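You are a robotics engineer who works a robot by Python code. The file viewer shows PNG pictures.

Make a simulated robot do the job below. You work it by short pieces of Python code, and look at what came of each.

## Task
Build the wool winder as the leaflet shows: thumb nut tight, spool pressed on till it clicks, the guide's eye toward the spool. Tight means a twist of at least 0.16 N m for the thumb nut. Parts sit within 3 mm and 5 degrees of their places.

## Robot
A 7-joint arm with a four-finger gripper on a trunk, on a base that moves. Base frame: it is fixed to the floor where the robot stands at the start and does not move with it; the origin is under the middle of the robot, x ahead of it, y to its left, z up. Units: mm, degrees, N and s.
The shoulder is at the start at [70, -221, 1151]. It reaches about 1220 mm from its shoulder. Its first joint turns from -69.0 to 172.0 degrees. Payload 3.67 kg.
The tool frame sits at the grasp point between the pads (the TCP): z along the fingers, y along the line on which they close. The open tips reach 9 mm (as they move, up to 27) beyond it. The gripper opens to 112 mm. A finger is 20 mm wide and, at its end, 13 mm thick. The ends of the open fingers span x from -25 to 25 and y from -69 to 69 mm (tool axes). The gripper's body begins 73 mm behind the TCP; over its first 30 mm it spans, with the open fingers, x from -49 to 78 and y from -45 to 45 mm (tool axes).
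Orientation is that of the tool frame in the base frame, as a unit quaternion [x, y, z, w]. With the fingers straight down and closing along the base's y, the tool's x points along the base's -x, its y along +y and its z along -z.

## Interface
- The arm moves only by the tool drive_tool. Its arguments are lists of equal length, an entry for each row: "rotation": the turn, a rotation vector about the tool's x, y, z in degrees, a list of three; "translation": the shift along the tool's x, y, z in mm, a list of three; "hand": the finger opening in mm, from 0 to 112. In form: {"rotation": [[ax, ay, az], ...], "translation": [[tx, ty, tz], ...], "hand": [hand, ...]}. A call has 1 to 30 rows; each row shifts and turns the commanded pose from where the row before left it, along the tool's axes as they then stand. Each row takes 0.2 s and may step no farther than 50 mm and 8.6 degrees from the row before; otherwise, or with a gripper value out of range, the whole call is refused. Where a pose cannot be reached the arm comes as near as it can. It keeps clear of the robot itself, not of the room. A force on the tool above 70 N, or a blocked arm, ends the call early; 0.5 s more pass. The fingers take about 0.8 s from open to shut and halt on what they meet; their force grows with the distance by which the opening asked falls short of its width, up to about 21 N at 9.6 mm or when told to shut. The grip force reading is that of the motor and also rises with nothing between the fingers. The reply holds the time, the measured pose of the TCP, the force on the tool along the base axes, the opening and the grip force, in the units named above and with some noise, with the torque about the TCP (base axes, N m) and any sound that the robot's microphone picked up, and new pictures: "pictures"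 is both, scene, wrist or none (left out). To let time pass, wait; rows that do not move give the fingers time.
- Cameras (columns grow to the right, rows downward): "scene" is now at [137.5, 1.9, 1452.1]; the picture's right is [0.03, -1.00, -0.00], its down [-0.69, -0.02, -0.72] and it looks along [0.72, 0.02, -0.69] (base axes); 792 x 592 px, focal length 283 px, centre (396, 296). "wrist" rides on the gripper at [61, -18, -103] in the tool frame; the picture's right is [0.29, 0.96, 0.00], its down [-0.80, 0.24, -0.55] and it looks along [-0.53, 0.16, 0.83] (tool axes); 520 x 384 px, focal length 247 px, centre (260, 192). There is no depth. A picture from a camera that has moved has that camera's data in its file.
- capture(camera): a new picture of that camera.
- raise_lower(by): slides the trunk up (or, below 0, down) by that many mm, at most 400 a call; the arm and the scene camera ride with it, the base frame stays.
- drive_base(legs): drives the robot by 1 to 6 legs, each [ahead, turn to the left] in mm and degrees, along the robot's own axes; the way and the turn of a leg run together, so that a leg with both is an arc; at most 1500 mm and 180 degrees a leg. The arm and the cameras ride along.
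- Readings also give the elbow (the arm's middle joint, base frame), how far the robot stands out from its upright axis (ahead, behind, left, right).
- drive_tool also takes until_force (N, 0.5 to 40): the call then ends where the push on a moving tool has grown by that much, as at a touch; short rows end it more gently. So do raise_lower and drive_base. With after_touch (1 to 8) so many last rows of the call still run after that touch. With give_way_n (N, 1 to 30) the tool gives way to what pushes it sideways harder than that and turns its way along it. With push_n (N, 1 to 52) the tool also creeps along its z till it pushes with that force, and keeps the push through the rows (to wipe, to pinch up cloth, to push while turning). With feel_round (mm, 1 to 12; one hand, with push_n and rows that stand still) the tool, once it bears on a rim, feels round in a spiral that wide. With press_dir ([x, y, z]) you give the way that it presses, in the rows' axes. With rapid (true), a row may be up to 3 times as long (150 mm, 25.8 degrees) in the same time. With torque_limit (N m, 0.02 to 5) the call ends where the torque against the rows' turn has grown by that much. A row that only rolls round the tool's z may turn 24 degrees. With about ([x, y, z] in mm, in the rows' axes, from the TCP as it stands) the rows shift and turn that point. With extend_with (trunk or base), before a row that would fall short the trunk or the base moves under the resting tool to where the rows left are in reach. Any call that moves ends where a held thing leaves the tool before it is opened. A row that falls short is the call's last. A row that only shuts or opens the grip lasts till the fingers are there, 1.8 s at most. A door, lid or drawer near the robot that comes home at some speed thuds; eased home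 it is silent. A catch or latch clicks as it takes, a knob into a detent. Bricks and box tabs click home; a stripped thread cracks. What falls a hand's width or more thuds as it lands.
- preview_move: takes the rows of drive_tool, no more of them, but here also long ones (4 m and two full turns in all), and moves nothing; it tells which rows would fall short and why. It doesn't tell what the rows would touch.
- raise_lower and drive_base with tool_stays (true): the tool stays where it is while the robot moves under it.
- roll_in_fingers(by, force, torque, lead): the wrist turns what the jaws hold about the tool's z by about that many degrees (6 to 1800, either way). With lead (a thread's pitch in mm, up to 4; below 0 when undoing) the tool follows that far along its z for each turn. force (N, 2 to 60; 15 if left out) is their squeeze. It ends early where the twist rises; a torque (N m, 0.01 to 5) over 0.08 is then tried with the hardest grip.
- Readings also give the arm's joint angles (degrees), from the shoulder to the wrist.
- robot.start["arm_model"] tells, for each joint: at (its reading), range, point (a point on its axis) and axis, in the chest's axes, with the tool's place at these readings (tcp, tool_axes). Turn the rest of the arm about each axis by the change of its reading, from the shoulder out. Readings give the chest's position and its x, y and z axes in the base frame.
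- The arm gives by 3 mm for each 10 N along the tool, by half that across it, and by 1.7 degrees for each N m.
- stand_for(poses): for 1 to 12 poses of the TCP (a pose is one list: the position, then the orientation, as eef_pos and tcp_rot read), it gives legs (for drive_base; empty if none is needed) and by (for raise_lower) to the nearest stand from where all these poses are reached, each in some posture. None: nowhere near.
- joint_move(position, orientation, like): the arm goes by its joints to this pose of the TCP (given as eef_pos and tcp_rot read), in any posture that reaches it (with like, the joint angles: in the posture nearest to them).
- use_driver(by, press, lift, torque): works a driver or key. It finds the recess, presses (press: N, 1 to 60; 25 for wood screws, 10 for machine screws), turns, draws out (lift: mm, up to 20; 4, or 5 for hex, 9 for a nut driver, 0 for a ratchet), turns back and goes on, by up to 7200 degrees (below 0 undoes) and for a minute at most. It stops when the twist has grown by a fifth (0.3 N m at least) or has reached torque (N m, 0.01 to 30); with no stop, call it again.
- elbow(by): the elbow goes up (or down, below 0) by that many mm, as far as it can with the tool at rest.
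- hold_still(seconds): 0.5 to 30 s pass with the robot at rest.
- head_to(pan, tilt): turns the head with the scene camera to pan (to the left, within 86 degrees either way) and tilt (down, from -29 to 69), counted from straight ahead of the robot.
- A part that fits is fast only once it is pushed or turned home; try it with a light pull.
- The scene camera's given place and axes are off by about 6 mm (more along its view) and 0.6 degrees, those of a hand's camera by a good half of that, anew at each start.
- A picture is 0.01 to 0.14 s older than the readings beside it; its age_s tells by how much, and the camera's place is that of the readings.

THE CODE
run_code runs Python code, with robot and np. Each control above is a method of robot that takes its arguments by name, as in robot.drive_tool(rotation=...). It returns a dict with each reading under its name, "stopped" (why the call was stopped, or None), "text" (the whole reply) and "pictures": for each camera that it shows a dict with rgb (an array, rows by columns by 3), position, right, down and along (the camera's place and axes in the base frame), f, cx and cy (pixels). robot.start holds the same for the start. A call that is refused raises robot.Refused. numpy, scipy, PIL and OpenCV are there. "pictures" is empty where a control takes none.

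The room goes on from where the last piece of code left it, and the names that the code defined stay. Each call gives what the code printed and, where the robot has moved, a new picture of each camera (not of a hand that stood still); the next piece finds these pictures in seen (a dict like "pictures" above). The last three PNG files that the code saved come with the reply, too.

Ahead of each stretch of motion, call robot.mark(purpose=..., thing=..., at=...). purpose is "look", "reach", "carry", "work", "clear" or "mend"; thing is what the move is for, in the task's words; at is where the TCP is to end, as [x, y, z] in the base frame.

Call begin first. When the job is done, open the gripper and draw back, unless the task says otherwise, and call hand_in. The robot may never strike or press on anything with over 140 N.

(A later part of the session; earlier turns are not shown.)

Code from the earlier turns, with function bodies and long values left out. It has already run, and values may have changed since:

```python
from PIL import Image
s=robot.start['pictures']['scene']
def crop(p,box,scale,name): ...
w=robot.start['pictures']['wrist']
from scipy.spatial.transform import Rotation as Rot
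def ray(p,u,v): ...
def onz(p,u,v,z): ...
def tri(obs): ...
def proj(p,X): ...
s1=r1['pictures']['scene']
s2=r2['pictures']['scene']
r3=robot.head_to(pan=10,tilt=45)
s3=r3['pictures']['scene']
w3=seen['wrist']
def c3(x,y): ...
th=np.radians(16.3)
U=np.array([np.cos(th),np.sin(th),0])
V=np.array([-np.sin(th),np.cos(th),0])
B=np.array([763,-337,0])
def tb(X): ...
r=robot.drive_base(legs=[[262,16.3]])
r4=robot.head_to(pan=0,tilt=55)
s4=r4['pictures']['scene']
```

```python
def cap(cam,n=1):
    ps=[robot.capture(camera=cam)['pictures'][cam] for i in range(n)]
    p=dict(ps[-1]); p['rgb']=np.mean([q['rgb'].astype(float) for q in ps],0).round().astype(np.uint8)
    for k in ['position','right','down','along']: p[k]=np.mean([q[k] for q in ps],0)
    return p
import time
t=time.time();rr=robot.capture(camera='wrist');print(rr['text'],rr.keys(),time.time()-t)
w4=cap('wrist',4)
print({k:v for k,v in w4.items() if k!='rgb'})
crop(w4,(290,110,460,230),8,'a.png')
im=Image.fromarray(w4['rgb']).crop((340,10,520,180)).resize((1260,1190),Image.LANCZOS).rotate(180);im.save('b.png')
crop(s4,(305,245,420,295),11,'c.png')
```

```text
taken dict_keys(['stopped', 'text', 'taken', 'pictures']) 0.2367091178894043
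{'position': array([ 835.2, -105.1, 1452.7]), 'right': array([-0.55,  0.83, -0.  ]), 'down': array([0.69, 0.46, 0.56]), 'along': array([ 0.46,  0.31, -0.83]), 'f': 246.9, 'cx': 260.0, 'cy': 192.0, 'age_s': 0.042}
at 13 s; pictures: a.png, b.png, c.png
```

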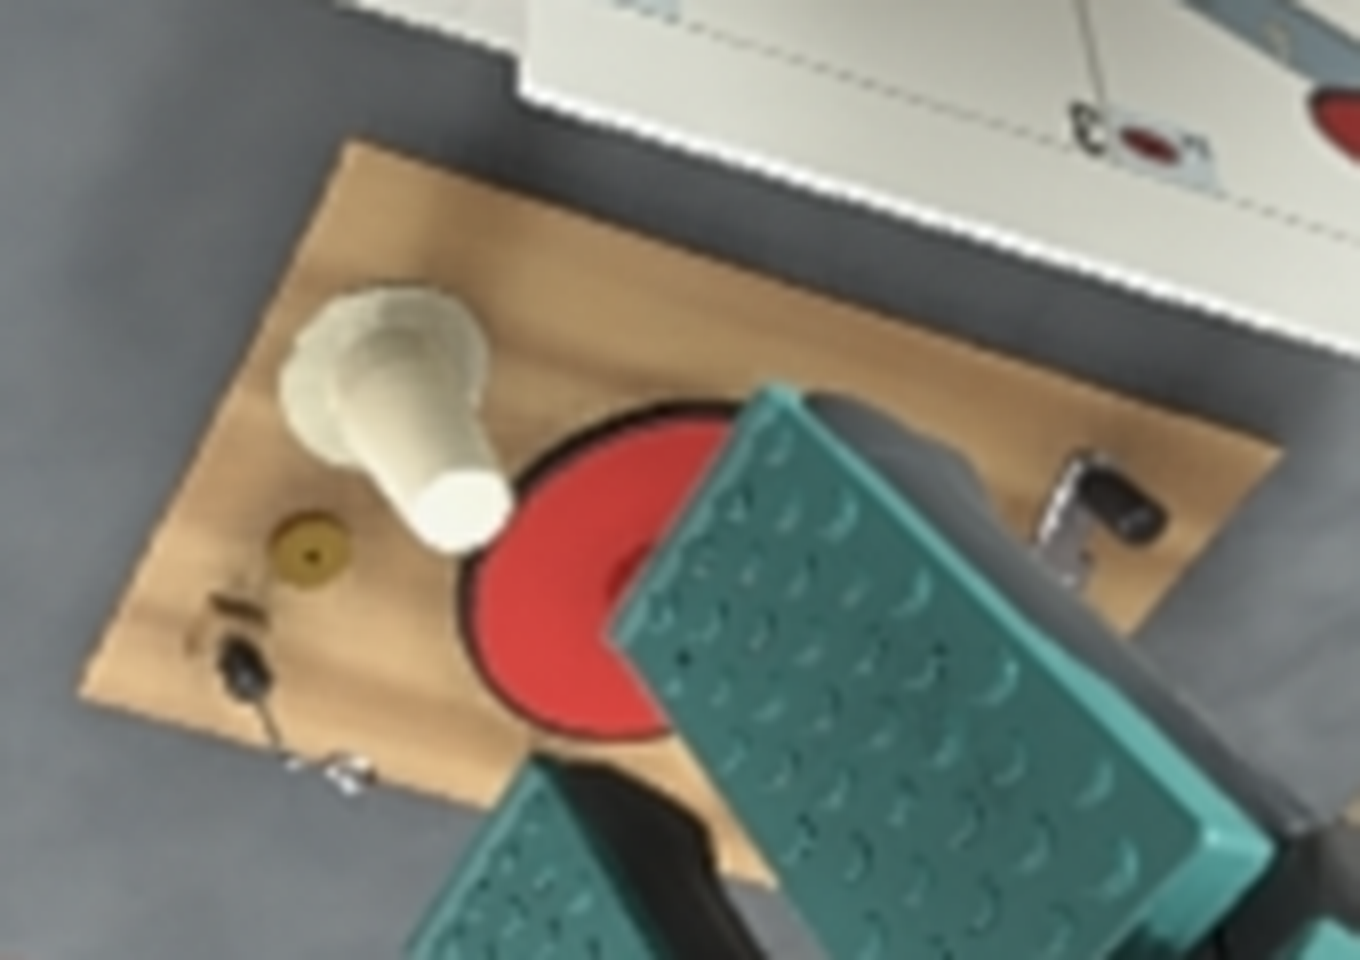

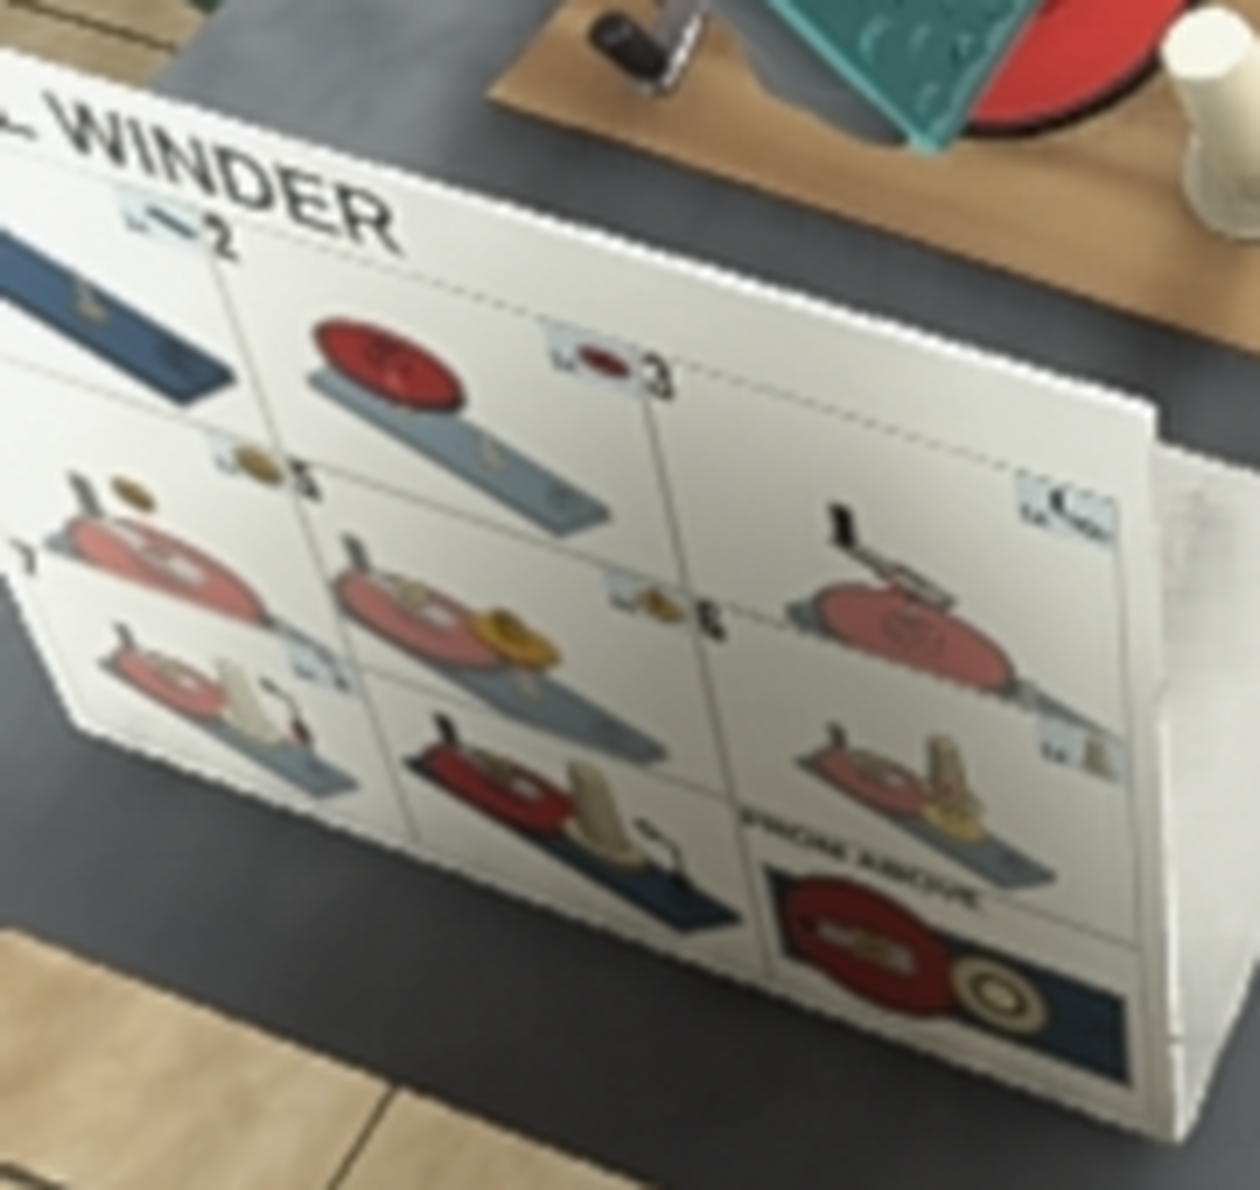

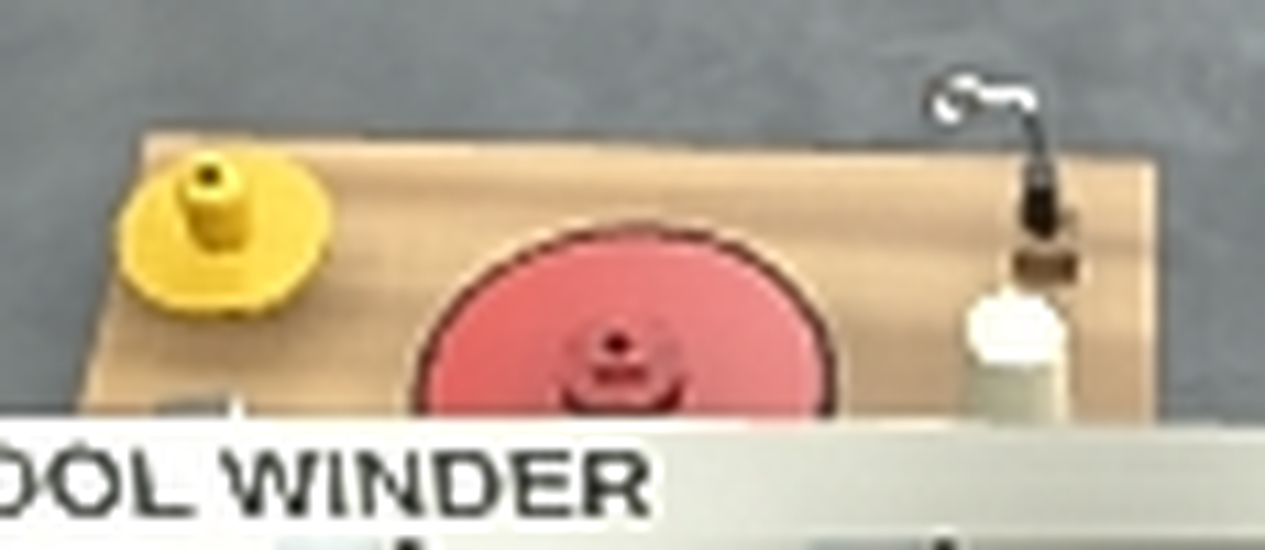

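```python
np.set_printoptions(precision=2,suppress=True)
def cw(x,y): return (w4,290+x/8,110+y/8)
def cs(x,y): return (s4,305+x/11,245+y/11)
def c4(x,y): return (s4,250+x/4,200+y/4)
P={}
for n,o in dict(spooltop=[cw(463,510),cs(1015,328)],board_fr=[cw(80,692),cs(1157,163)],eye=[cw(350,775),cs(955,98)],sleeve=[cw(243,668),cs(1040,205)],
   leafTR=[cw(520,95),c4(764,336)],leafBR=[(w4,351.5,16.5),c4(735,688)],wash1=[(w4,265,63),c4(908,524)],wash2=[(w4,228.5,31),c4(1028,564)],tablefr=[(w4,152,199),c4(1052,147)]).items():
    X,e=tri(o);P[n]=X;print(n,X,tb(X),e)
for n,o,z in [('yellow',cs(208,174),865),('red',cs(617,345),845),('crankknob',cw(1140,520),860),('nut',cw(311,555),830),('board_nr',cw(350,140),820),('board_nl',cw(1283,452),820),('leafback',(w4,316,104),808)]:
    X=onz(*o,z);P[n]=X;print(n,X,tb(X))
ps=[robot.capture(camera='wrist')['pictures']['wrist'] for i in range(6)]
for p in ps: print(p['position'],np.round(p['along'],4).tolist())
print(np.std([p['rgb'].astype(float) for p in ps],0).mean())
def Rdown(yaw): # yaw: heading of -x tool axis
    return Rot.from_euler('z',yaw,degrees=True)*Rot.from_quat([0,1,0,0])
poses=[list(P[n])+list(Rdown(30).as_quat()) for n in ['yellow','red','crankknob','nut','wash1','wash2']]
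print(robot.stand_for(poses=poses)['text'])
```

```text
spooltop [968.85 243.77 919.8 ] [360.58 499.65 919.8 ] [0.9, 0.9]
board_fr [1131.99  238.54  825.79] [515.69 448.85 825.79] [0.2, 0.2]
eye [1070.08  295.01  905.37] [472.13 520.42 905.37] [0.1, 0.1]
sleeve [1077.99  267.23  852.23] [471.92 491.53 852.23] [0.1, 0.1]
leafTR [ 857.41   89.86 1066.03] [ 210.42  383.2  1066.03] [0.5, 0.5]
leafBR [714.36  48.81 810.09] [ 61.6  383.95 810.09] [2.0, 2.0]
wash1 [886.41 -57.6  828.11] [196.87 233.53 828.11] [0.8, 0.8]
wash2 [ 878.92 -156.25  826.12] [161.99 140.95 826.12] [0.7, 0.7]
tablefr [1392.82 -143.89  822.05] [658.71   8.58 822.05] [4.3, 4.3]
yellow [998.85 542.5  865.  ] [473.21 777.96 865.  ]
red [982.89 388.57 845.  ] [414.69 634.69 845.  ]
crankknob [857.42 479.72 860.  ] [319.85 757.39 860.  ]
nut [1035.11  268.49  830.  ] [431.12 504.78 830.  ]
board_nr [912.51 177.41 820.  ] [287.88 451.77 820.  ]
board_nl [813.04 537.52 820.  ] [293.47 825.33 820.  ]
leafback [893.36 103.09 808.  ] [248.64 385.82 808.  ]
[ 835.2 -105.1 1452.7] [0.4649, 0.3061, -0.8308]
[ 835.2 -105.1 1452.7] [0.4649, 0.3061, -0.8308]
[ 835.2 -105.1 1452.7] [0.4649, 0.3061, -0.8308]
[ 835.2 -105.1 1452.7] [0.4649, 0.3061, -0.8308]
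[ 835.2 -105.1 1452.7] [0.4649, 0.3061, -0.8308]
[ 835.2 -105.1 1452.7] [0.4649, 0.3061, -0.8308]
4.008702095382589
legs: [[0.0, 63.4], [167.7, 0.0], [0.0, -63.4]]
by: -100.0
at 13 s; pictures: scene, wrist
```

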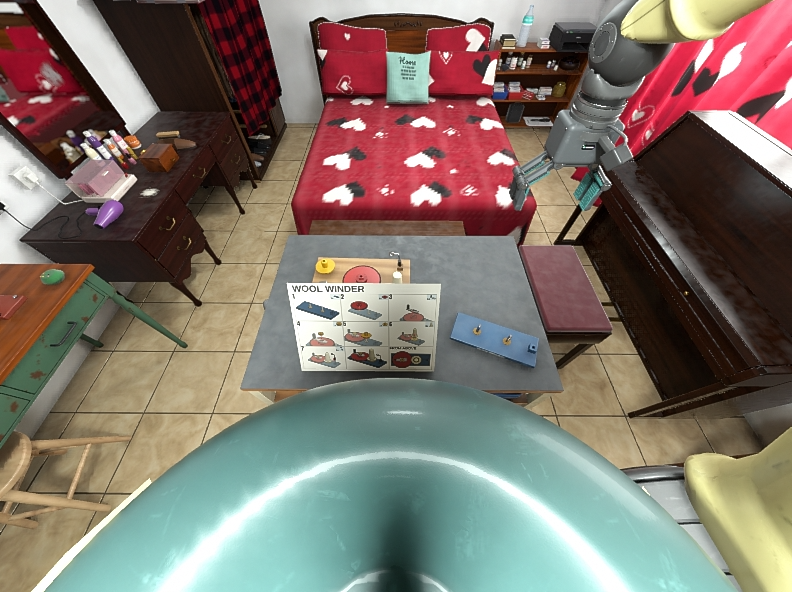

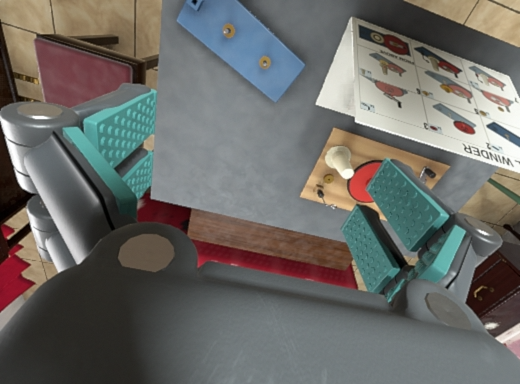

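```python
from scipy.spatial.transform import Slerp
from scipy.interpolate import PchipInterpolator
LOG=[]
st={}
def upd(r):
    global st
    if 'eef_pos' in r: st=r; LOG.append(r)
    return r
def pose(r=None):
    r=r or st
    return np.array(r['eef_pos'],float),Rot.from_quat(r['tcp_rot'])
def yaw_of(R):
    x=-R.apply([1,0,0]);return np.degrees(np.arctan2(x[1],x[0]))
def show(r=None):
    r=r or st;p,R=pose(r)
    print('t',r['time'],'pos',p,'yaw %.1f'%yaw_of(R),'z',np.round(R.apply([0,0,1]),4).tolist(),'F',r['contact_force'],'T',r['wrist_torque'],'w',r['grip_width'],'gf',r['finger_force'],'stop',r['stopped'])
    print('   q',r['joint angles'],'elbow',r['elbow'],{k:v for k,v in r.items() if k not in robot.start})
def rows_for(wps,hand,step=40,rstep=7.5,start=None,blend=60,ease=True,hand0=None):
    p0,R0=start or pose()
    pts=[p0]+[np.array(w[0],float) for w in wps];Rs=[R0]+[w[1] for w in wps]
    # dense path with rounded corners, parameter = waypoint index
    D=[];S=[]
    n=len(pts)
    for i in range(n-1):
        L=max(np.linalg.norm(pts[i+1]-pts[i]),1e-6)
        a=0 if i==0 else min(blend/L,.45);b=1 if i==n-2 else 1-min(blend/L,.45)
        for t in np.linspace(a,b,30): D.append(pts[i]*(1-t)+pts[i+1]*t);S.append(i+t)
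        if i<n-2:
            L2=max(np.linalg.norm(pts[i+2]-pts[i+1]),1e-6);a2=min(blend/L2,.45)
            A=D[-1];C=pts[i+1]*(1-a2)+pts[i+2]*a2
            for t in np.linspace(0,1,20)[1:-1]:
                D.append((1-t)**2*A+2*t*(1-t)*pts[i+1]+t*t*C);S.append((1-t)**2*(i+b)+2*t*(1-t)*(i+1)+t*t*(i+1+a2))
    D=np.array(D);S=np.array(S);sl=Slerp(np.arange(n),Rot.concatenate(Rs));RR=sl(np.clip(S,0,n-1))
    c=np.maximum(np.linalg.norm(np.diff(D,axis=0),axis=1)/step,np.degrees((RR[:-1].inv()*RR[1:]).magnitude())/rstep)+1e-9
    c=np.r_[0,np.cumsum(c)];T=c[-1]
    N=int(np.ceil(T+(1 if ease and T>1 else 0)))
    wts=np.ones(N)
    if ease and T>1: wts[0]=wts[-1]=.5
    cs_=np.cumsum(wts)/wts.sum()*T
    rot=[];tr=[];p,R=p0,R0
    for x in cs_:
        q=np.array([np.interp(x,c,D[:,k]) for k in range(3)]);Q=sl(min(np.interp(x,c,S),n-1))
        tr.append(R.inv().apply(q-p).tolist());rot.append(np.degrees((R.inv()*Q).as_rotvec()).tolist());p,R=q,Q
    return dict(rotation=rot,translation=tr,hand=[float(hand)]*N)
def go(wps,hand,step=40,rstep=7.5,blend=60,ease=True,**kw):
    rows=rows_for(wps,hand,step,rstep,blend=blend,ease=ease)
    assert len(rows['hand'])<=30,len(rows['hand'])
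    r=upd(robot.drive_tool(**rows,**kw));show(r);return r
W={}
def snap(name,n=4):
    p=cap('wrist',n);p['tcp']=pose();p['w']=st['grip_width'];W[name]=p;return p
robot.mark(purpose="reach",thing="red wheel",at=[888,-70,1353])
r=upd(robot.drive_base(legs=[[0,22]],tool_stays=True));print(r['text'])
for n in ['yellow','red','crankknob','wash2']:
    print(n,robot.preview_move(**rows_for([(P[n]+[0,0,300],Rdown(16)),(P[n],Rdown(16))],80,step=100))['text'])
print(robot.stand_for(poses=poses)['text'])
```

```text
time: 18.2
eef_pos: [889.9, -70.4, 1352.7]
tcp_rot: [-0.145, 0.989, 0.002, 0.0]
contact_force: [0.4, -0.8, 0.3]
wrist_torque: [0.0, 0.04, 0.01]
grip_width: 112.0
finger_force: 0.1
joint angles: [170.8, 90.4, 36.8, 131.1, -71.4, -110.5, 63.6]
elbow: [781.3, -502.6, 1394.1]
trunk travel left (down, up): [-829.0, 11.0]
robot x, y, heading: [258.1, 38.1, 36.0]
stands out: [509.0, 280.0, 300.0, 826.0]
chest position: [264.2, 37.6, 1381.7]
chest axes: [[0.8101, 0.5862, 0.0], [-0.5862, 0.8101, 0.0011], [0.0006, -0.0009, 1.0]]
head pan, tilt: [0.1, 55.0]
cut short: leg 1
yellow every row is in reach
red every row is in reach
crankknob every row is in reach
wash2 every row is in reach
legs: [[75.0, 0.0]]
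by: -100.0
at 18 s; pictures: scene, wrist
```

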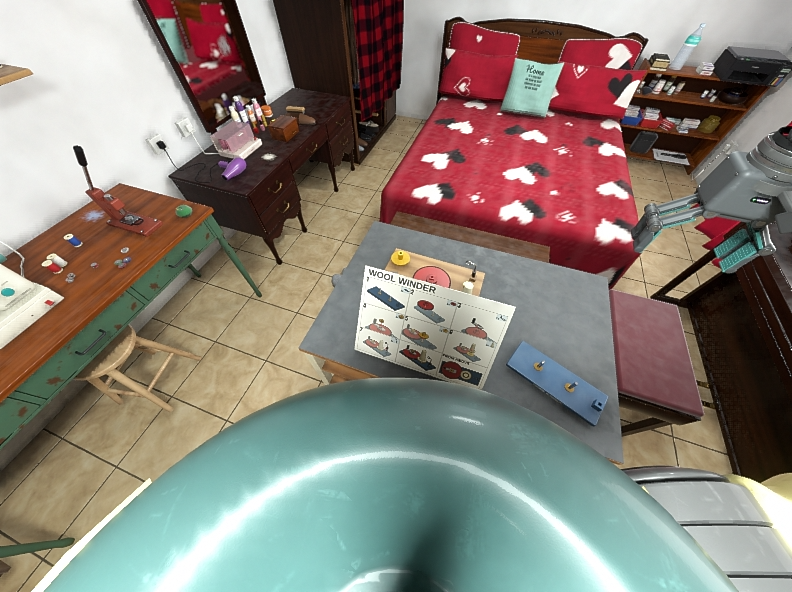

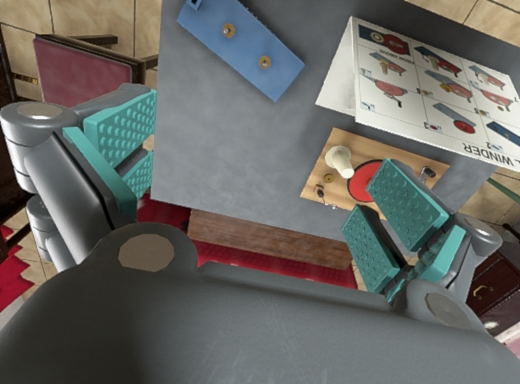

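```python
s5=cap('scene',3)
robot.mark(purpose="look",thing="base plate's posts",at=[850,-135,960])
go([([850,-135,960],Rdown(10))],90,step=45)
a=snap('b1',6)
crop(a,(0,0,520,384),2.6,'a.png')
```

```text
t 21.2 pos [ 848.9 -134.2  961.1] yaw 10.0 z [-0.0015, -0.0062, -1.0] F [-0.8, -0.7, -0.1] T [0.0, 0.03, 0.02] w 90.0 gf 0.1 stop None
   q [140.1, 120.1, 25.0, 135.5, -119.3, -93.9, 53.7] elbow [608.4, -548.1, 1171.1] {"joints allow a turn about the tool's z of": [130.0, -230.0]}
at 21 s; pictures: scene, wrist, a.png
```

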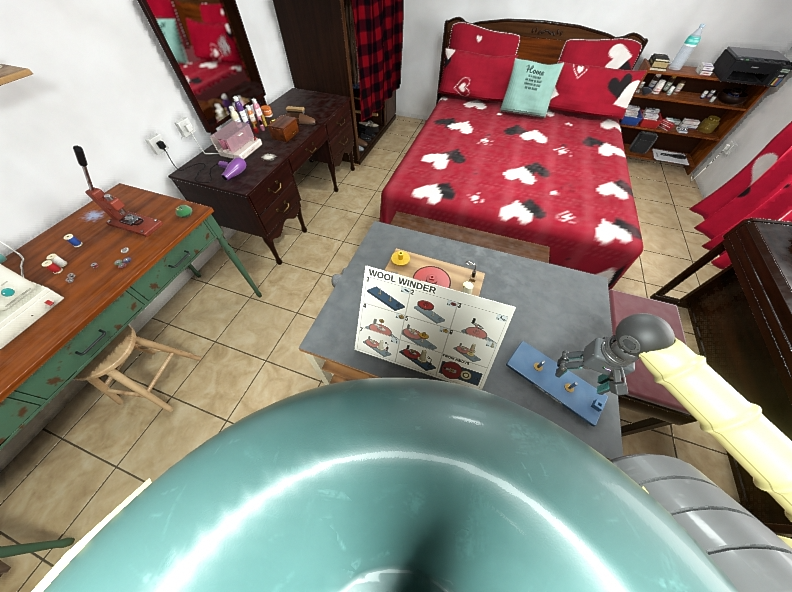

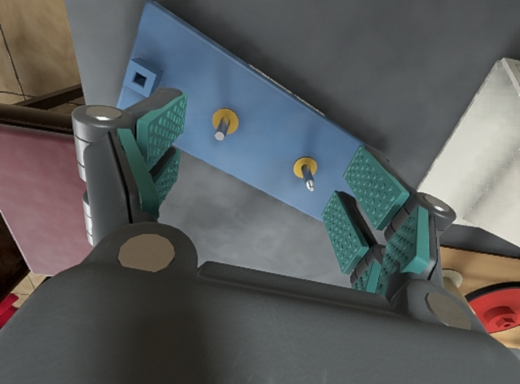

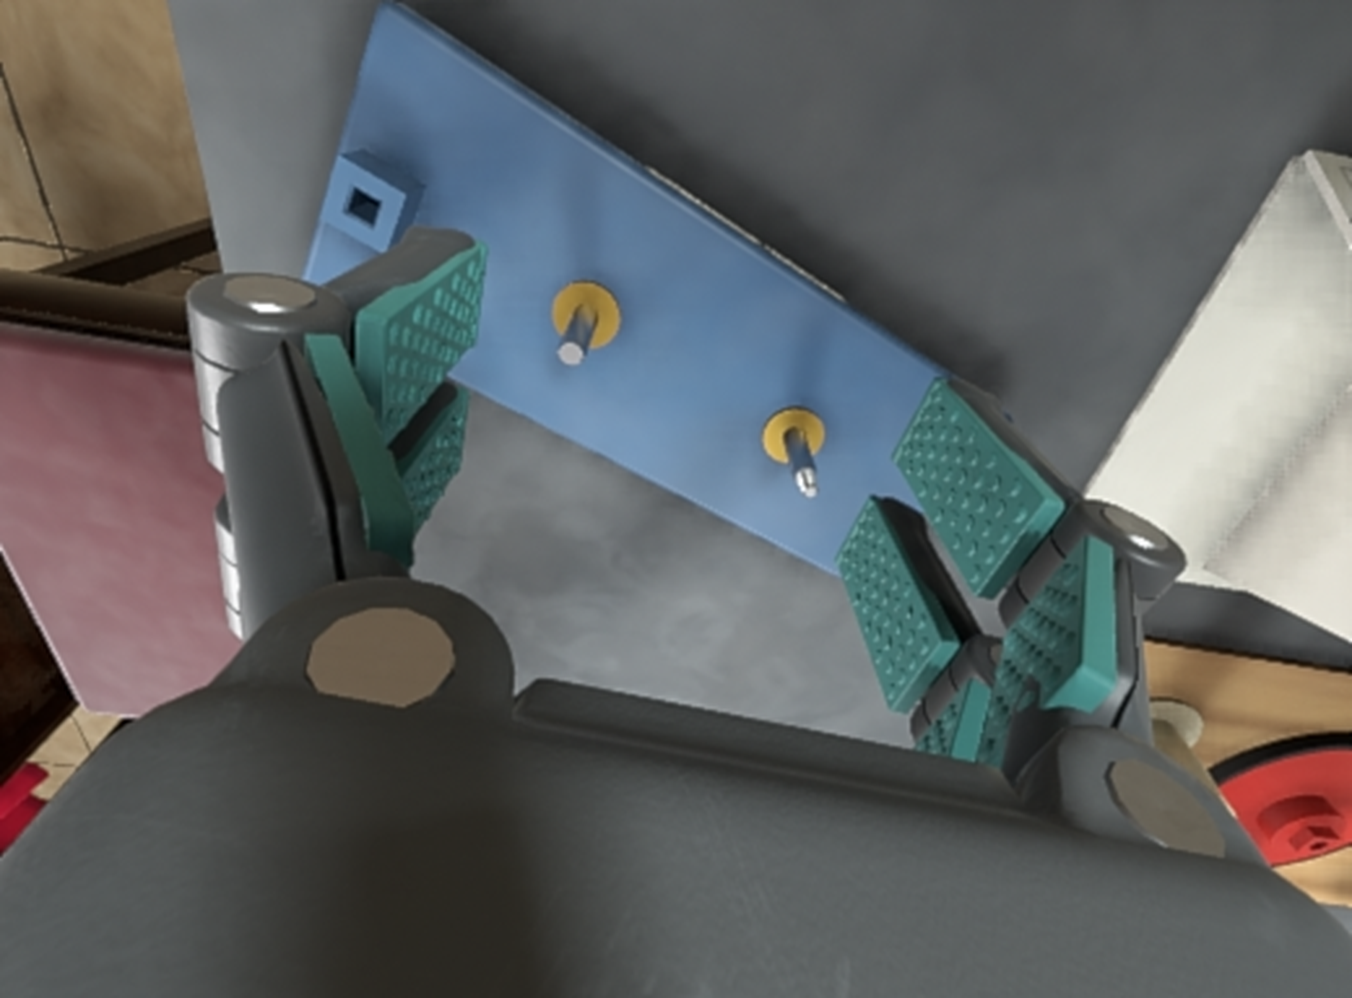

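```python
from scipy.optimize import least_squares
AM=robot.start['arm_model'];AT=np.array(AM['at']);PT=np.array(AM['point']);AX=np.array(AM['axis']);AX/=np.linalg.norm(AX,axis=1)[:,None];RG=np.array(AM['range'])
def fk(q,r=None,dz=0):
    r=r or st
    R=np.eye(3);t=np.zeros(3);pts=[]
    for i in range(7):
        pts.append(R@PT[i]+t)
        Ri=Rot.from_rotvec(AX[i]*np.radians(q[i]-AT[i])).as_matrix()
        t=t+R@(PT[i]-Ri@PT[i]);R=R@Ri
    pts.append(R@np.array(AM['tcp'])+t)
    C=np.array(r['chest axes']).T;c=np.array(r['chest position'])+[0,0,dz]
    return np.array(pts)@C.T+c,Rot.from_matrix(C@R@np.array(AM['tool_axes']).T)
pts,R=fk(st['joint angles']);print(pts,R.as_quat())
def ft(u,v,z): return B+U*u+V*v+[0,0,z]
LEAF=np.array([ft(62+(212-62)*a,v,810+(1068-810)*a) for a in np.linspace(0,1,12) for v in np.linspace(383,797,30)])
def segd(a,b,X):
    t=np.clip((X-a)@(b-a)/((b-a)@(b-a)),0,1);return np.linalg.norm(X-(a+t[:,None]*(b-a)),axis=1).min()
def clear(q,dz=0):
    p,_=fk(q,dz=dz);return [round(segd(p[i],p[j],LEAF)) for i,j in [(1,3),(3,4),(4,5),(5,7)]]
def ik(p,R,q0,ez=None,dz=0):
    def f(q):
        pts,Q=fk(q,dz=dz)
        return np.r_[pts[-1]-p,np.degrees((Q.inv()*R).as_rotvec())*5,(q-q0)*0.002,[] if ez is None else [(pts[3][2]-ez)*0.02]]
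    s_=least_squares(f,np.clip(q0,RG[:,0]+.1,RG[:,1]-.1),bounds=(RG[:,0],RG[:,1]));return s_.x,np.linalg.norm(s_.fun[:6])
for n in ['red','crankknob','yellow','nut','wash1']:
    q=np.array(st['joint angles'])
    for ez in [1150,1250,1350,1450,1550]:
        q,e=ik(P[n],Rdown(16),q,ez);print(n,ez,q.round(),round(e,1),fk(q)[0][3].round(),clear(q))
```

```text
[[ 399.26  -32.9  1380.91]
 [ 449.33 -102.08 1380.95]
 [ 487.71 -240.82 1320.98]
 [ 609.47 -551.   1169.87]
 [ 706.18 -426.46 1161.95]
 [ 849.66 -133.99 1182.58]
 [ 849.76 -134.31 1127.59]
 [ 850.12 -135.33  961.09]] [-0.09  1.   -0.    0.  ]
red 1150 [  58.   33.  102.   84. -115.  -82.   70.] 0.0 [ 916.  -81. 1150.] [198, 113, 111, 203]
red 1250 [  74.   33.   78.   84. -102.  -68.   75.] 0.0 [ 952.  -55. 1250.] [249, 174, 166, 203]
red 1350 [ 89.  28.  54.  84. -87. -54.  76.] 0.0 [ 960.    0. 1350.] [306, 236, 192, 203]
red 1450 [101.  14.  28.  84. -62. -35.  69.] 0.0 [ 923.  103. 1450.] [370, 298, 196, 203]
red 1550 [107.  -6.   2.  84.  -1. -22.  28.] 0.0 [ 825.  240. 1496.] [413, 314, 190, 203]
crankknob 1150 [ 170.  147.  -23.  127. -156.  -65.   57.] 324.7 [ 573. -348.  938.] [437, 290, 73, 8]
crankknob 1250 [ 170.  147.  -23.  127. -156.  -65.   57.] 324.7 [ 573. -348.  938.] [437, 290, 73, 8]
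crankknob 1350 [ 170.  147.  -23.  127. -156.  -65.   57.] 324.7 [ 573. -348.  938.] [437, 290, 73, 8]
crankknob 1450 [ 170.  147.  -23.  127. -156.  -65.   57.] 324.7 [ 573. -348.  938.] [437, 290, 73, 8]
crankknob 1550 [ 170.  147.  -23.  127. -156.  -65.   57.] 324.7 [ 573. -348.  938.] [437, 290, 73, 8]
yellow 1150 [ 170.  147.  -17.  123. -154.  -56.   51.] 418.5 [ 575. -349.  940.] [437, 292, 27, 11]
yellow 1250 [ 170.  147.  -17.  123. -154.  -56.   51.] 418.5 [ 575. -349.  940.] [437, 292, 27, 11]
yellow 1350 [ 170.  147.  -17.  123. -154.  -56.   51.] 418.5 [ 575. -349.  940.] [437, 292, 27, 11]
yellow 1450 [ 170.  147.  -17.  123. -154.  -56.   51.] 418.5 [ 575. -349.  940.] [437, 292, 27, 11]
yellow 1550 [ 170.  147.  -17.  123. -154.  -56.   51.] 418.5 [ 575. -349.  940.] [437, 292, 27, 11]
nut 1150 [ 170.  147.   -6.  118. -150.  -73.   40.] 235.4 [ 581. -352.  943.] [439, 306, 61, 61]
nut 1250 [ 170.  147.   -6.  118. -150.  -73.   40.] 235.4 [ 581. -352.  943.] [439, 306, 61, 61]
nut 1350 [ 170.  147.   -6.  118. -150.  -73.   40.] 235.4 [ 581. -352.  943.] [439, 306, 61, 61]
nut 1450 [ 170.  147.   -6.  118. -150.  -73.   40.] 235.4 [ 581. -352.  943.] [439, 306, 61, 61]
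nut 1550 [ 170.  147.   -6.  118. -150.  -73.   40.] 235.4 [ 581. -352.  943.] [439, 306, 61, 61]
wash1 1150 [ 166.  115.  -14.  122. -127.  -81.   55.] 0.0 [ 706. -493. 1150.] [514, 455, 150, 149]
wash1 1250 [ 170.  110.  -21.  122. -125.  -76.   58.] 0.1 [ 732. -493. 1184.] [514, 459, 150, 150]
wash1 1350 [ 170.  110.  -21.  122. -125.  -76.   58.] 0.2 [ 732. -493. 1185.] [514, 459, 150, 150]
wash1 1450 [ 170.  110.  -21.  122. -125.  -76.   58.] 0.3 [ 732. -494. 1185.] [514, 459, 150, 150]
wash1 1550 [ 170.  110.  -21.  122. -125.  -76.   58.] 0.5 [ 733. -494. 1186.] [514, 459, 150, 150]
at 21 s; pictures: none, as the robot has not moved
```

```python
qn=np.array([100,20,20,100,-50,-40,50.])
p,R=pose()
for n,X in [('here',p),('mid',np.array([1080,-60,1020.]))]+[(n,P[n]) for n in ['crankknob','yellow','nut','wash1']]+[('sock',np.array([872,-250,860.]))]:
    q=qn.copy()
    for ez in [1650,1450,1350,1250,1150]:
        q,e=ik(X,Rdown(10),q,ez);print(n,ez,q.round(),round(e,1),fk(q)[0][3].round(),clear(q))
q=np.array(st['joint angles'])
for ez in [1000,1100,1200,1250,1300,1350,1400]:
    q,e=ik(p,R,q,ez);print('cur',ez,q.round(),round(e,1),fk(q)[0][3].round(),clear(q))
```

```text
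here 1650 [ 142.   43.  -25.  136. -125.  -16.  105.] 0.0 [ 871. -252. 1649.] [538, 528, 252, 213]
here 1450 [ 170.   72.  -33.  136. -110.  -47.   75.] 0.1 [ 787. -475. 1517.] [548, 573, 252, 213]
here 1350 [ 170.   72.  -33.  136. -110.  -47.   75.] 0.2 [ 787. -475. 1516.] [548, 573, 252, 213]
here 1250 [ 170.   72.  -33.  136. -110.  -47.   75.] 0.3 [ 787. -475. 1516.] [548, 573, 252, 213]
here 1150 [ 170.   72.  -33.  136. -110.  -48.   75.] 0.4 [ 787. -475. 1516.] [548, 573, 252, 213]
mid 1650 [139.  41. -10. 108. -50. -29.  35.] 0.0 [ 880. -218. 1650.] [534, 539, 319, 267]
mid 1450 [130.  75.  27. 108. -88. -64.  53.] 0.0 [ 850. -428. 1450.] [528, 526, 319, 267]
mid 1350 [ 73.  82.  93. 108. -97. -77.  52.] 0.0 [ 830. -457. 1351.] [518, 502, 319, 267]
mid 1250 [  26.   77.  147.  108. -103.  -87.   51.] 0.0 [ 813. -459. 1274.] [505, 477, 319, 267]
mid 1150 [  26.   77.  147.  108. -103.  -87.   51.] 0.1 [ 813. -459. 1273.] [505, 477, 319, 267]
crankknob 1650 [110. -18.   7.  88.  -0. -21.  45.] 0.1 [ 739.  310. 1516.] [441, 318, 107, 108]
crankknob 1450 [101.   6.  35.  88. -69. -38.  92.] 0.0 [ 887.  172. 1450.] [372, 285, 109, 108]
crankknob 1350 [ 89.  18.  56.  88. -90. -56.  96.] 0.0 [ 934.   88. 1350.] [287, 224, 109, 108]
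crankknob 1250 [  76.   23.   76.   88. -103.  -70.   94.] 0.0 [ 935.   36. 1250.] [204, 157, 109, 108]
crankknob 1150 [  61.   24.   97.   88. -116.  -84.   90.] 0.0 [ 904.    6. 1150.] [126, 80, 86, 108]
yellow 1650 [101. -13.   3.  62.  -0. -39.  40.] 0.1 [ 786.  292. 1438.] [369, 288, 227, 261]
yellow 1450 [101. -13.   2.  62.   0. -39.  40.] 0.0 [ 785.  292. 1438.] [369, 288, 227, 261]
yellow 1350 [ 89.  10.  50.  62. -69. -55.  71.] 0.0 [ 904.  151. 1350.] [286, 253, 233, 261]
yellow 1250 [ 76.  16.  79.  62. -95. -70.  74.] 0.0 [ 913.   98. 1250.] [190, 183, 192, 261]
yellow 1150 [  62.   15.  107.   62. -118.  -84.   69.] 0.0 [ 880.   80. 1150.] [85, 83, 125, 261]
nut 1650 [107.   4.  -1.  89.  -0. -18.  23.] 0.1 [ 879.  169. 1496.] [407, 318, 204, 220]
nut 1450 [102.  25.  24.  89. -66. -32.  69.] 0.0 [ 953.   12. 1451.] [382, 298, 206, 220]
nut 1350 [ 89.  39.  52.  89. -90. -52.  76.] 0.0 [ 970. -103. 1350.] [347, 255, 194, 220]
nut 1250 [  72.   45.   80.   89. -103.  -67.   74.] 0.0 [ 950. -162. 1250.] [316, 217, 167, 220]
nut 1150 [  53.   44.  107.   89. -116.  -80.   69.] 0.0 [ 909. -186. 1150.] [287, 181, 139, 220]
wash1 1650 [ 114.   31.   -9.  122. -164.  -12.  158.] 0.1 [ 950.  -82. 1526.] [452, 355, 150, 149]
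wash1 1450 [ 114.   61.   10.  122. -119.  -36.   93.] 0.0 [ 916. -323. 1450.] [493, 420, 150, 149]
wash1 1350 [  88.   78.   47.  122. -119.  -53.   80.] 0.0 [ 852. -432. 1350.] [507, 447, 150, 149]
wash1 1250 [   9.   78.  134.  122. -122.  -68.   70.] 0.0 [ 782. -482. 1251.] [513, 458, 150, 149]
wash1 1150 [  -1.   75.  147.  122. -123.  -71.   68.] 0.1 [ 762. -489. 1224.] [514, 459, 150, 149]
sock 1650 [ 130.   51.  -30.  124. -164.  -10.  133.] 0.0 [ 903. -286. 1561.] [520, 505, 339, 330]
sock 1450 [ 170.   74.  -48.  124. -115.  -33.   67.] 0.0 [ 782. -488. 1490.] [548, 590, 339, 330]
sock 1350 [ 170.   74.  -48.  124. -115.  -33.   67.] 0.1 [ 782. -488. 1490.] [548, 590, 339, 330]
sock 1250 [ 170.   74.  -48.  124. -115.  -33.   67.] 0.1 [ 782. -488. 1490.] [548, 590, 339, 330]
sock 1150 [ 170.   74.  -48.  124. -115.  -34.   67.] 0.2 [ 782. -488. 1490.] [548, 590, 339, 330]
cur 1000 [ 156.  142.   25.  136. -131. -115.   39.] 0.0 [ 536. -452. 1004.] [519, 458, 251, 213]
cur 1100 [ 147.  129.   24.  136. -123. -103.   49.] 0.0 [ 578. -522. 1100.] [538, 515, 251, 213]
cur 1200 [ 137.  116.   26.  136. -118.  -90.   56.] 0.0 [ 625. -558. 1200.] [545, 551, 251, 213]
cur 1250 [ 129.  111.   29.  136. -116.  -84.   59.] 0.0 [ 649. -565. 1250.] [546, 561, 251, 213]
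cur 1300 [ 118.  105.   37.  136. -114.  -78.   62.] 0.0 [ 674. -566. 1300.] [547, 568, 251, 213]
cur 1350 [  98.  101.   53.  136. -113.  -72.   65.] 0.0 [ 699. -559. 1350.] [548, 573, 251, 213]
cur 1400 [  60.   98.   87.  136. -111.  -65.   68.] 0.0 [ 725. -544. 1399.] [548, 576, 251, 213]
at 21 s; pictures: none, as the robot has not moved
```

```python
def camR(p): 
    M=np.array([p['right'],p['down'],p['along']]).T;return Rot.from_matrix(M)
for p_,r_ in [(w,robot.start),(w3,r3),(w4,r4),(W['b1'],st)]:
    p,R=pose(r_);print(R.inv().apply(p_['position']-p),np.round((R.inv()*camR(p_)).as_matrix().T,4).tolist())
q0=np.array(st['joint angles'])
for X in [np.array([1060,-40,1010.]),np.array([1080,40,1020.])]:
    q1,e=ik(X,Rdown(20),np.array([135,60,10,108,-75,-48,50.]),1560);print(q1)
    for t in np.linspace(0,1,7):
        q=q0+(q1-q0)*t;pp,R=fk(q);print(pp[-1].round(),R.apply([0,0,1]),clear(q))
crop(W['b1'],(110,40,350,210),6,'a.png')
crop(W['b1'],(430,250,520,345),10,'b.png')
```

```text
[  61.53  -17.18 -100.86] [[0.2889, 0.9574, 0.0011], [-0.7976, 0.2413, -0.5528], [-0.5295, 0.1588, 0.8333]]
[  61.94  -18.87 -100.76] [[0.2878, 0.9577, 0.0013], [-0.7972, 0.2403, -0.5538], [-0.5307, 0.1584, 0.8326]]
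[ 61.1  -18.23 -99.5 ] [[0.2876, 0.9578, 0.0004], [-0.7956, 0.2391, -0.5566], [-0.5332, 0.1598, 0.8308]]
[  60.86  -18.96 -101.04] [[0.2913, 0.9566, 0.0003], [-0.795, 0.2422, -0.5561], [-0.532, 0.1617, 0.8311]]
[138.55  58.96   5.38 110.38 -77.64 -45.9   44.47]
[ 850. -135.  961.] [ 0.   -0.01 -1.  ] [543, 543, 252, 214]
[ 877. -118.  959.] [-0.04  0.01 -1.  ] [541, 538, 240, 205]
[ 904. -103.  960.] [-0.08  0.01 -1.  ] [539, 531, 235, 201]
[934. -90. 965.] [-0.1   0.01 -1.  ] [536, 527, 237, 200]
[970. -76. 974.] [-0.09  0.01 -1.  ] [534, 525, 248, 205]
[1012.  -61.  988.] [-0.06  0.   -1.  ] [533, 525, 266, 218]
[1060.  -40. 1010.] [-0. -0. -1.] [532, 529, 290, 239]
[129.98  53.04  15.92 105.94 -73.56 -47.21  46.88]
[ 850. -135.  961.] [ 0.   -0.01 -1.  ] [543, 543, 252, 214]
[ 885. -126.  964.] [-0.04 -0.01 -1.  ] [542, 542, 246, 215]
[ 921. -111.  970.] [-0.07 -0.01 -1.  ] [539, 535, 245, 211]
[959. -89. 979.] [-0.09 -0.02 -1.  ] [535, 526, 249, 208]
[999. -58. 991.] [-0.08 -0.02 -1.  ] [530, 517, 257, 207]
[1040.  -16. 1005.] [-0.05 -0.02 -1.  ] [524, 506, 269, 212]
[1080.   40. 1020.] [ 0.  0. -1.] [517, 495, 285, 227]
at 21 s; pictures: a.png, b.png
```

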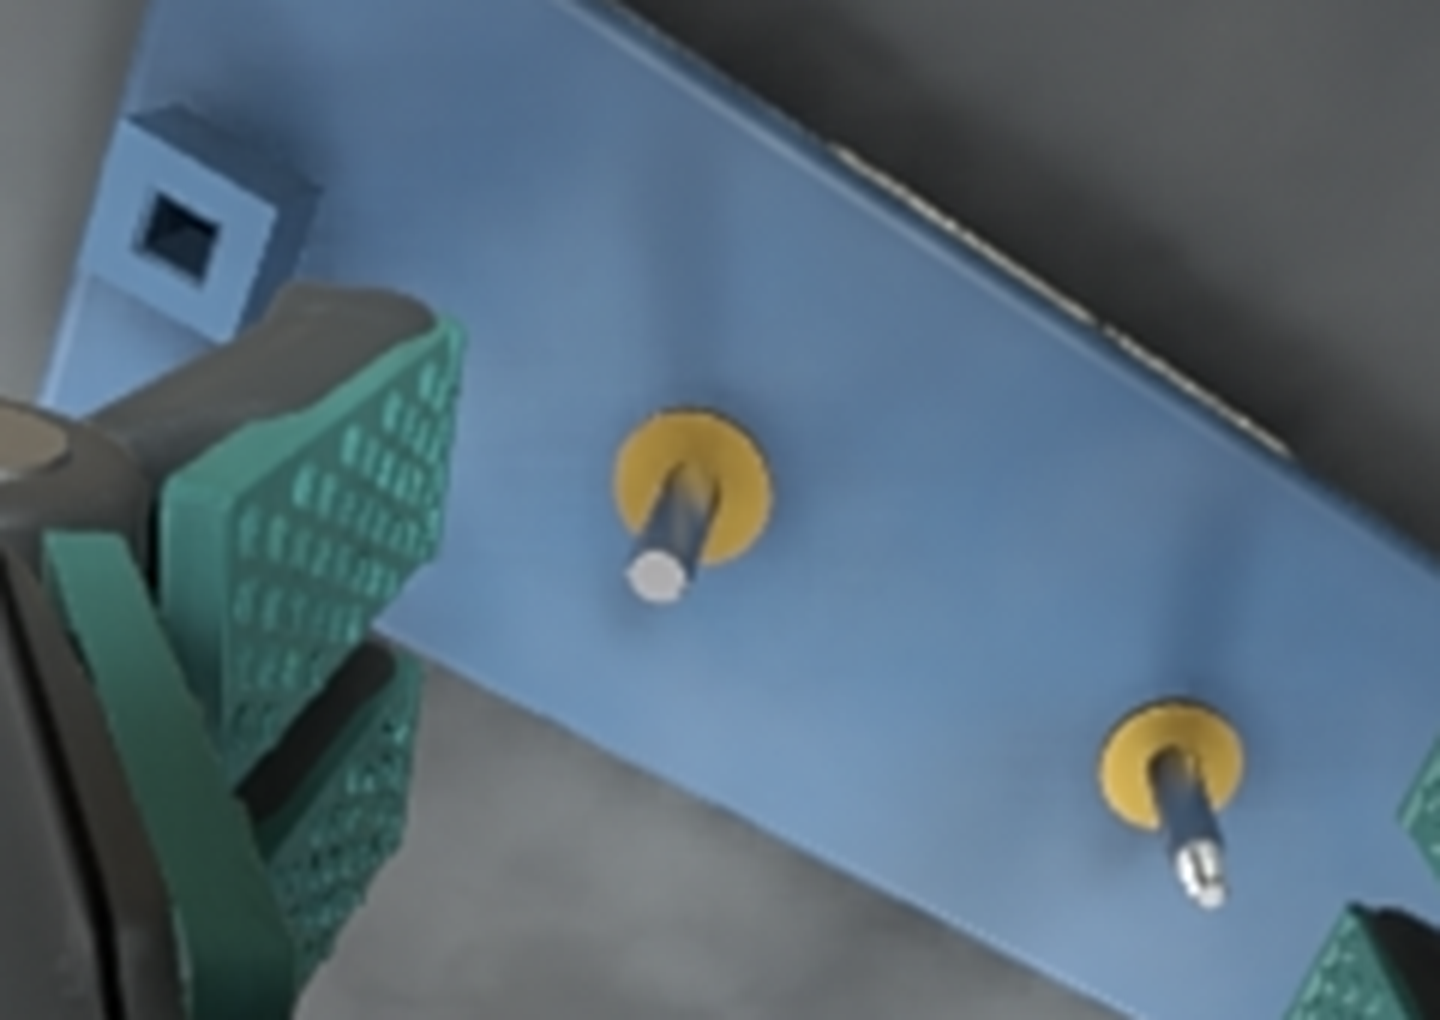

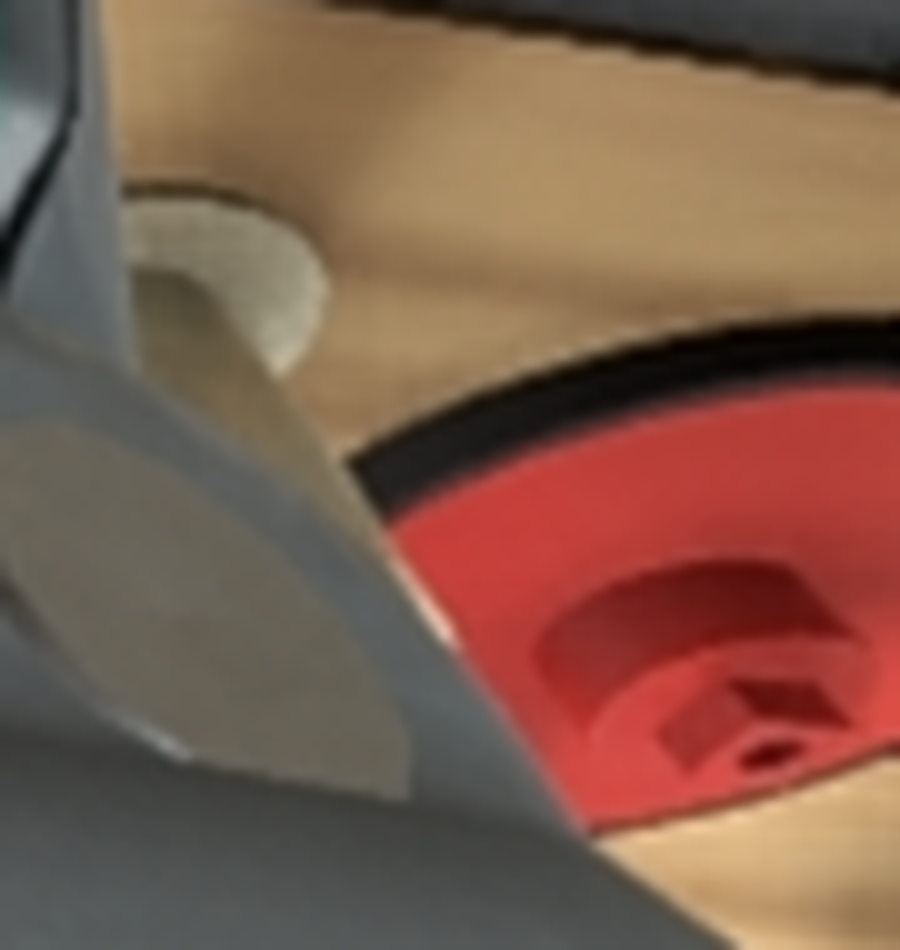

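```python
def cb(x,y): return (W['b1'],110+x/6,40+y/6)
print('w1',tri([cb(1172,767),(w,783/2.5,623/2.5),(w4,265,63)]))
print('w2',tri([cb(693,488),(w,684/2.5,593/2.5),(w4,228.5,31)]))
for z in [826,830,834]:
    print(z,onz(*cb(1172,767),z),onz(*cb(693,488),z))
for z in [860,865,870,875,880]:
    print(z,onz(*cb(1210,896),z),onz(*cb(657,577),z))
print('red hole',tri([(W['b1'],430+77.1,250+75.5),cs(617,345)]))
robot.mark(purpose="reach",thing="red wheel",at=[985,390,850])
r=upd(robot.joint_move(position=[1080,40,1020],orientation=Rdown(20).as_quat().tolist(),like=[132,42,8,106,-60,-35,45]));show()
a=snap('m1',4)
crop(a,(0,0,520,384),2.6,'a.png')
```

```text
w1 (array([886.39, -57.24, 816.84]), [2.3, 2.6, 0.7])
w2 (array([ 878.35, -157.53,  816.36]), [2.0, 2.4, 1.0])
826 [882.6  -63.57 826.  ] [ 874.86 -159.67  826.  ]
830 [881.07 -65.25 830.  ] [ 873.47 -159.73  830.  ]
834 [879.54 -66.93 834.  ] [ 872.07 -159.78  834.  ]
860 [886.79 -59.52 860.  ] [ 877.2  -159.79  860.  ]
865 [884.46 -62.07 865.  ] [ 875.11 -159.86  865.  ]
870 [882.13 -64.62 870.  ] [ 873.01 -159.93  870.  ]
875 [879.8  -67.17 875.  ] [ 870.92 -160.01  875.  ]
880 [877.47 -69.72 880.  ] [ 868.82 -160.08  880.  ]
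red hole (array([977.79, 388.09, 843.92]), [4.8, 4.8])
t 27.1 pos [1080.3   39.  1020. ] yaw 20.0 z [-0.0043, 0.0013, -1.0] F [-0.1, -0.7, -0.5] T [0.0, -0.02, -0.02] w 90.0 gf 0.1 stop None
   q [133.2, 41.9, 4.0, 106.0, -59.3, -35.9, 39.1] elbow [901.3, -196.7, 1619.2] {}
at 27 s; pictures: scene, wrist, a.png
```

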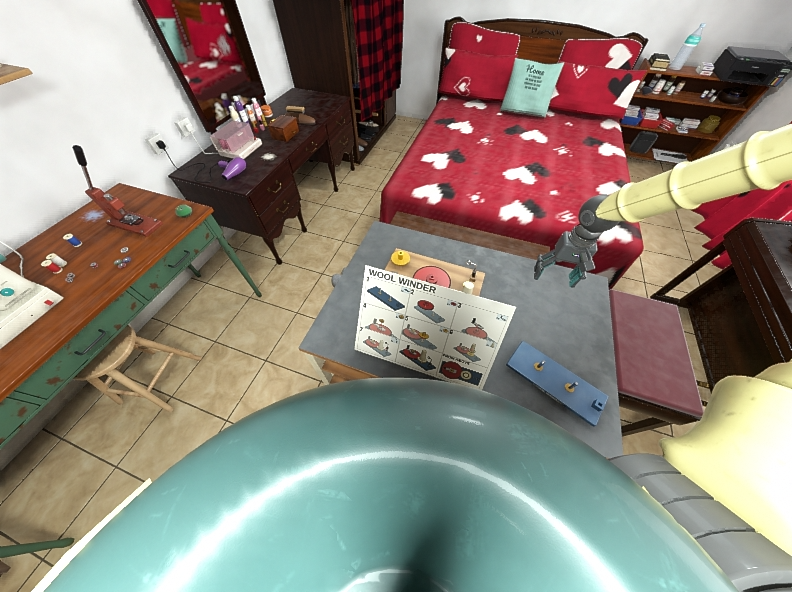

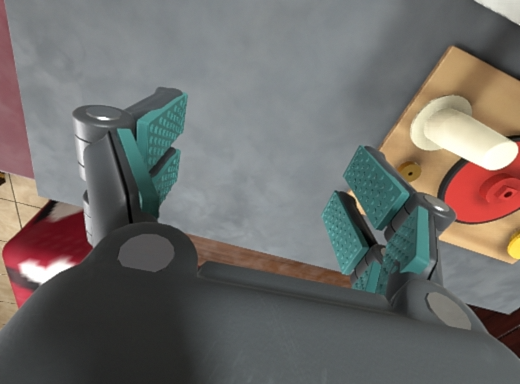

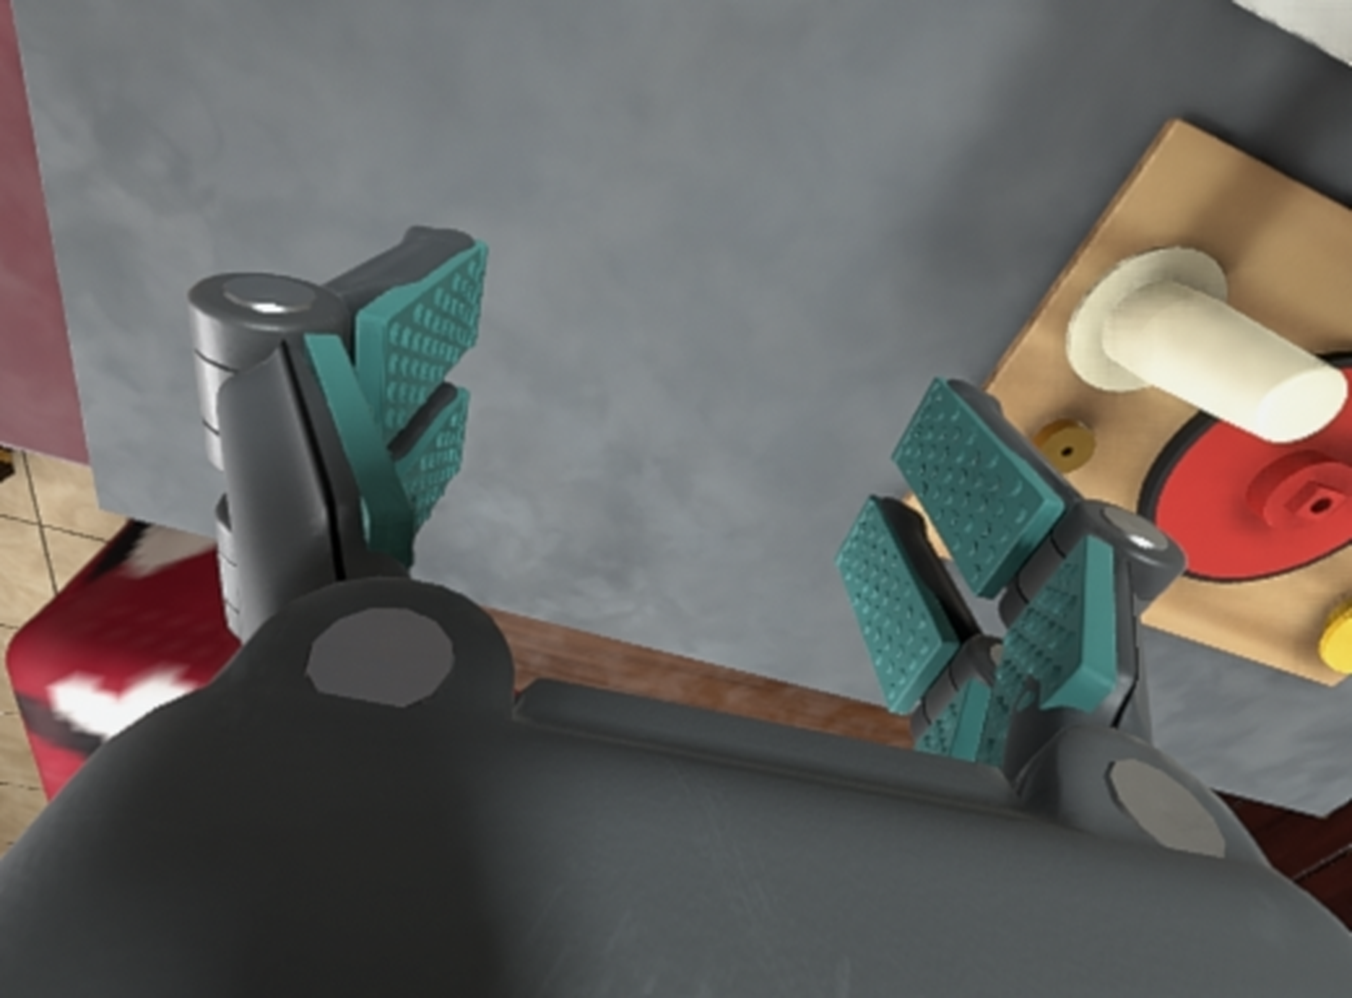

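```python
go([([1020,300,990],Rdown(26))],90)
a=snap('p1',6)
crop(a,(0,0,520,384),2.6,'a.png')
print(clear(st['joint angles']))
go([([985,388,930],Rdown(30))],90)
a=snap('p2',6)
crop(a,(0,0,520,384),2.6,'b.png')
print(clear(st['joint angles']))
```

```text
t 29.3 pos [1020.7  303.3  990.9] yaw 25.7 z [0.0, 0.0, -1.0] F [-0.8, -0.8, -0.3] T [0.0, -0.01, -0.02] w 90.0 gf 0.1 stop None
   q [118.9, 20.8, 20.4, 96.9, -52.6, -35.9, 48.8] elbow [910.9, 19.4, 1586.1] {"joints allow a turn about the tool's z of": [200.0, -230.0]}
[470, 424, 259, 215]
t 30.6 pos [984.2 385.8 926.9] yaw 30.0 z [0.0054, -0.0048, -1.0] F [-0.7, 0.1, -0.4] T [0.01, 0.01, 0.0] w 90.0 gf 0.0 stop None
   q [111.0, 12.3, 23.5, 90.0, -52.3, -34.5, 50.0] elbow [902.2, 107.7, 1533.1] {"joints allow a turn about the tool's z of": [190.0, -230.0]}
[430, 370, 219, 204]
at 31 s; pictures: scene, wrist, a.png, b.png
```

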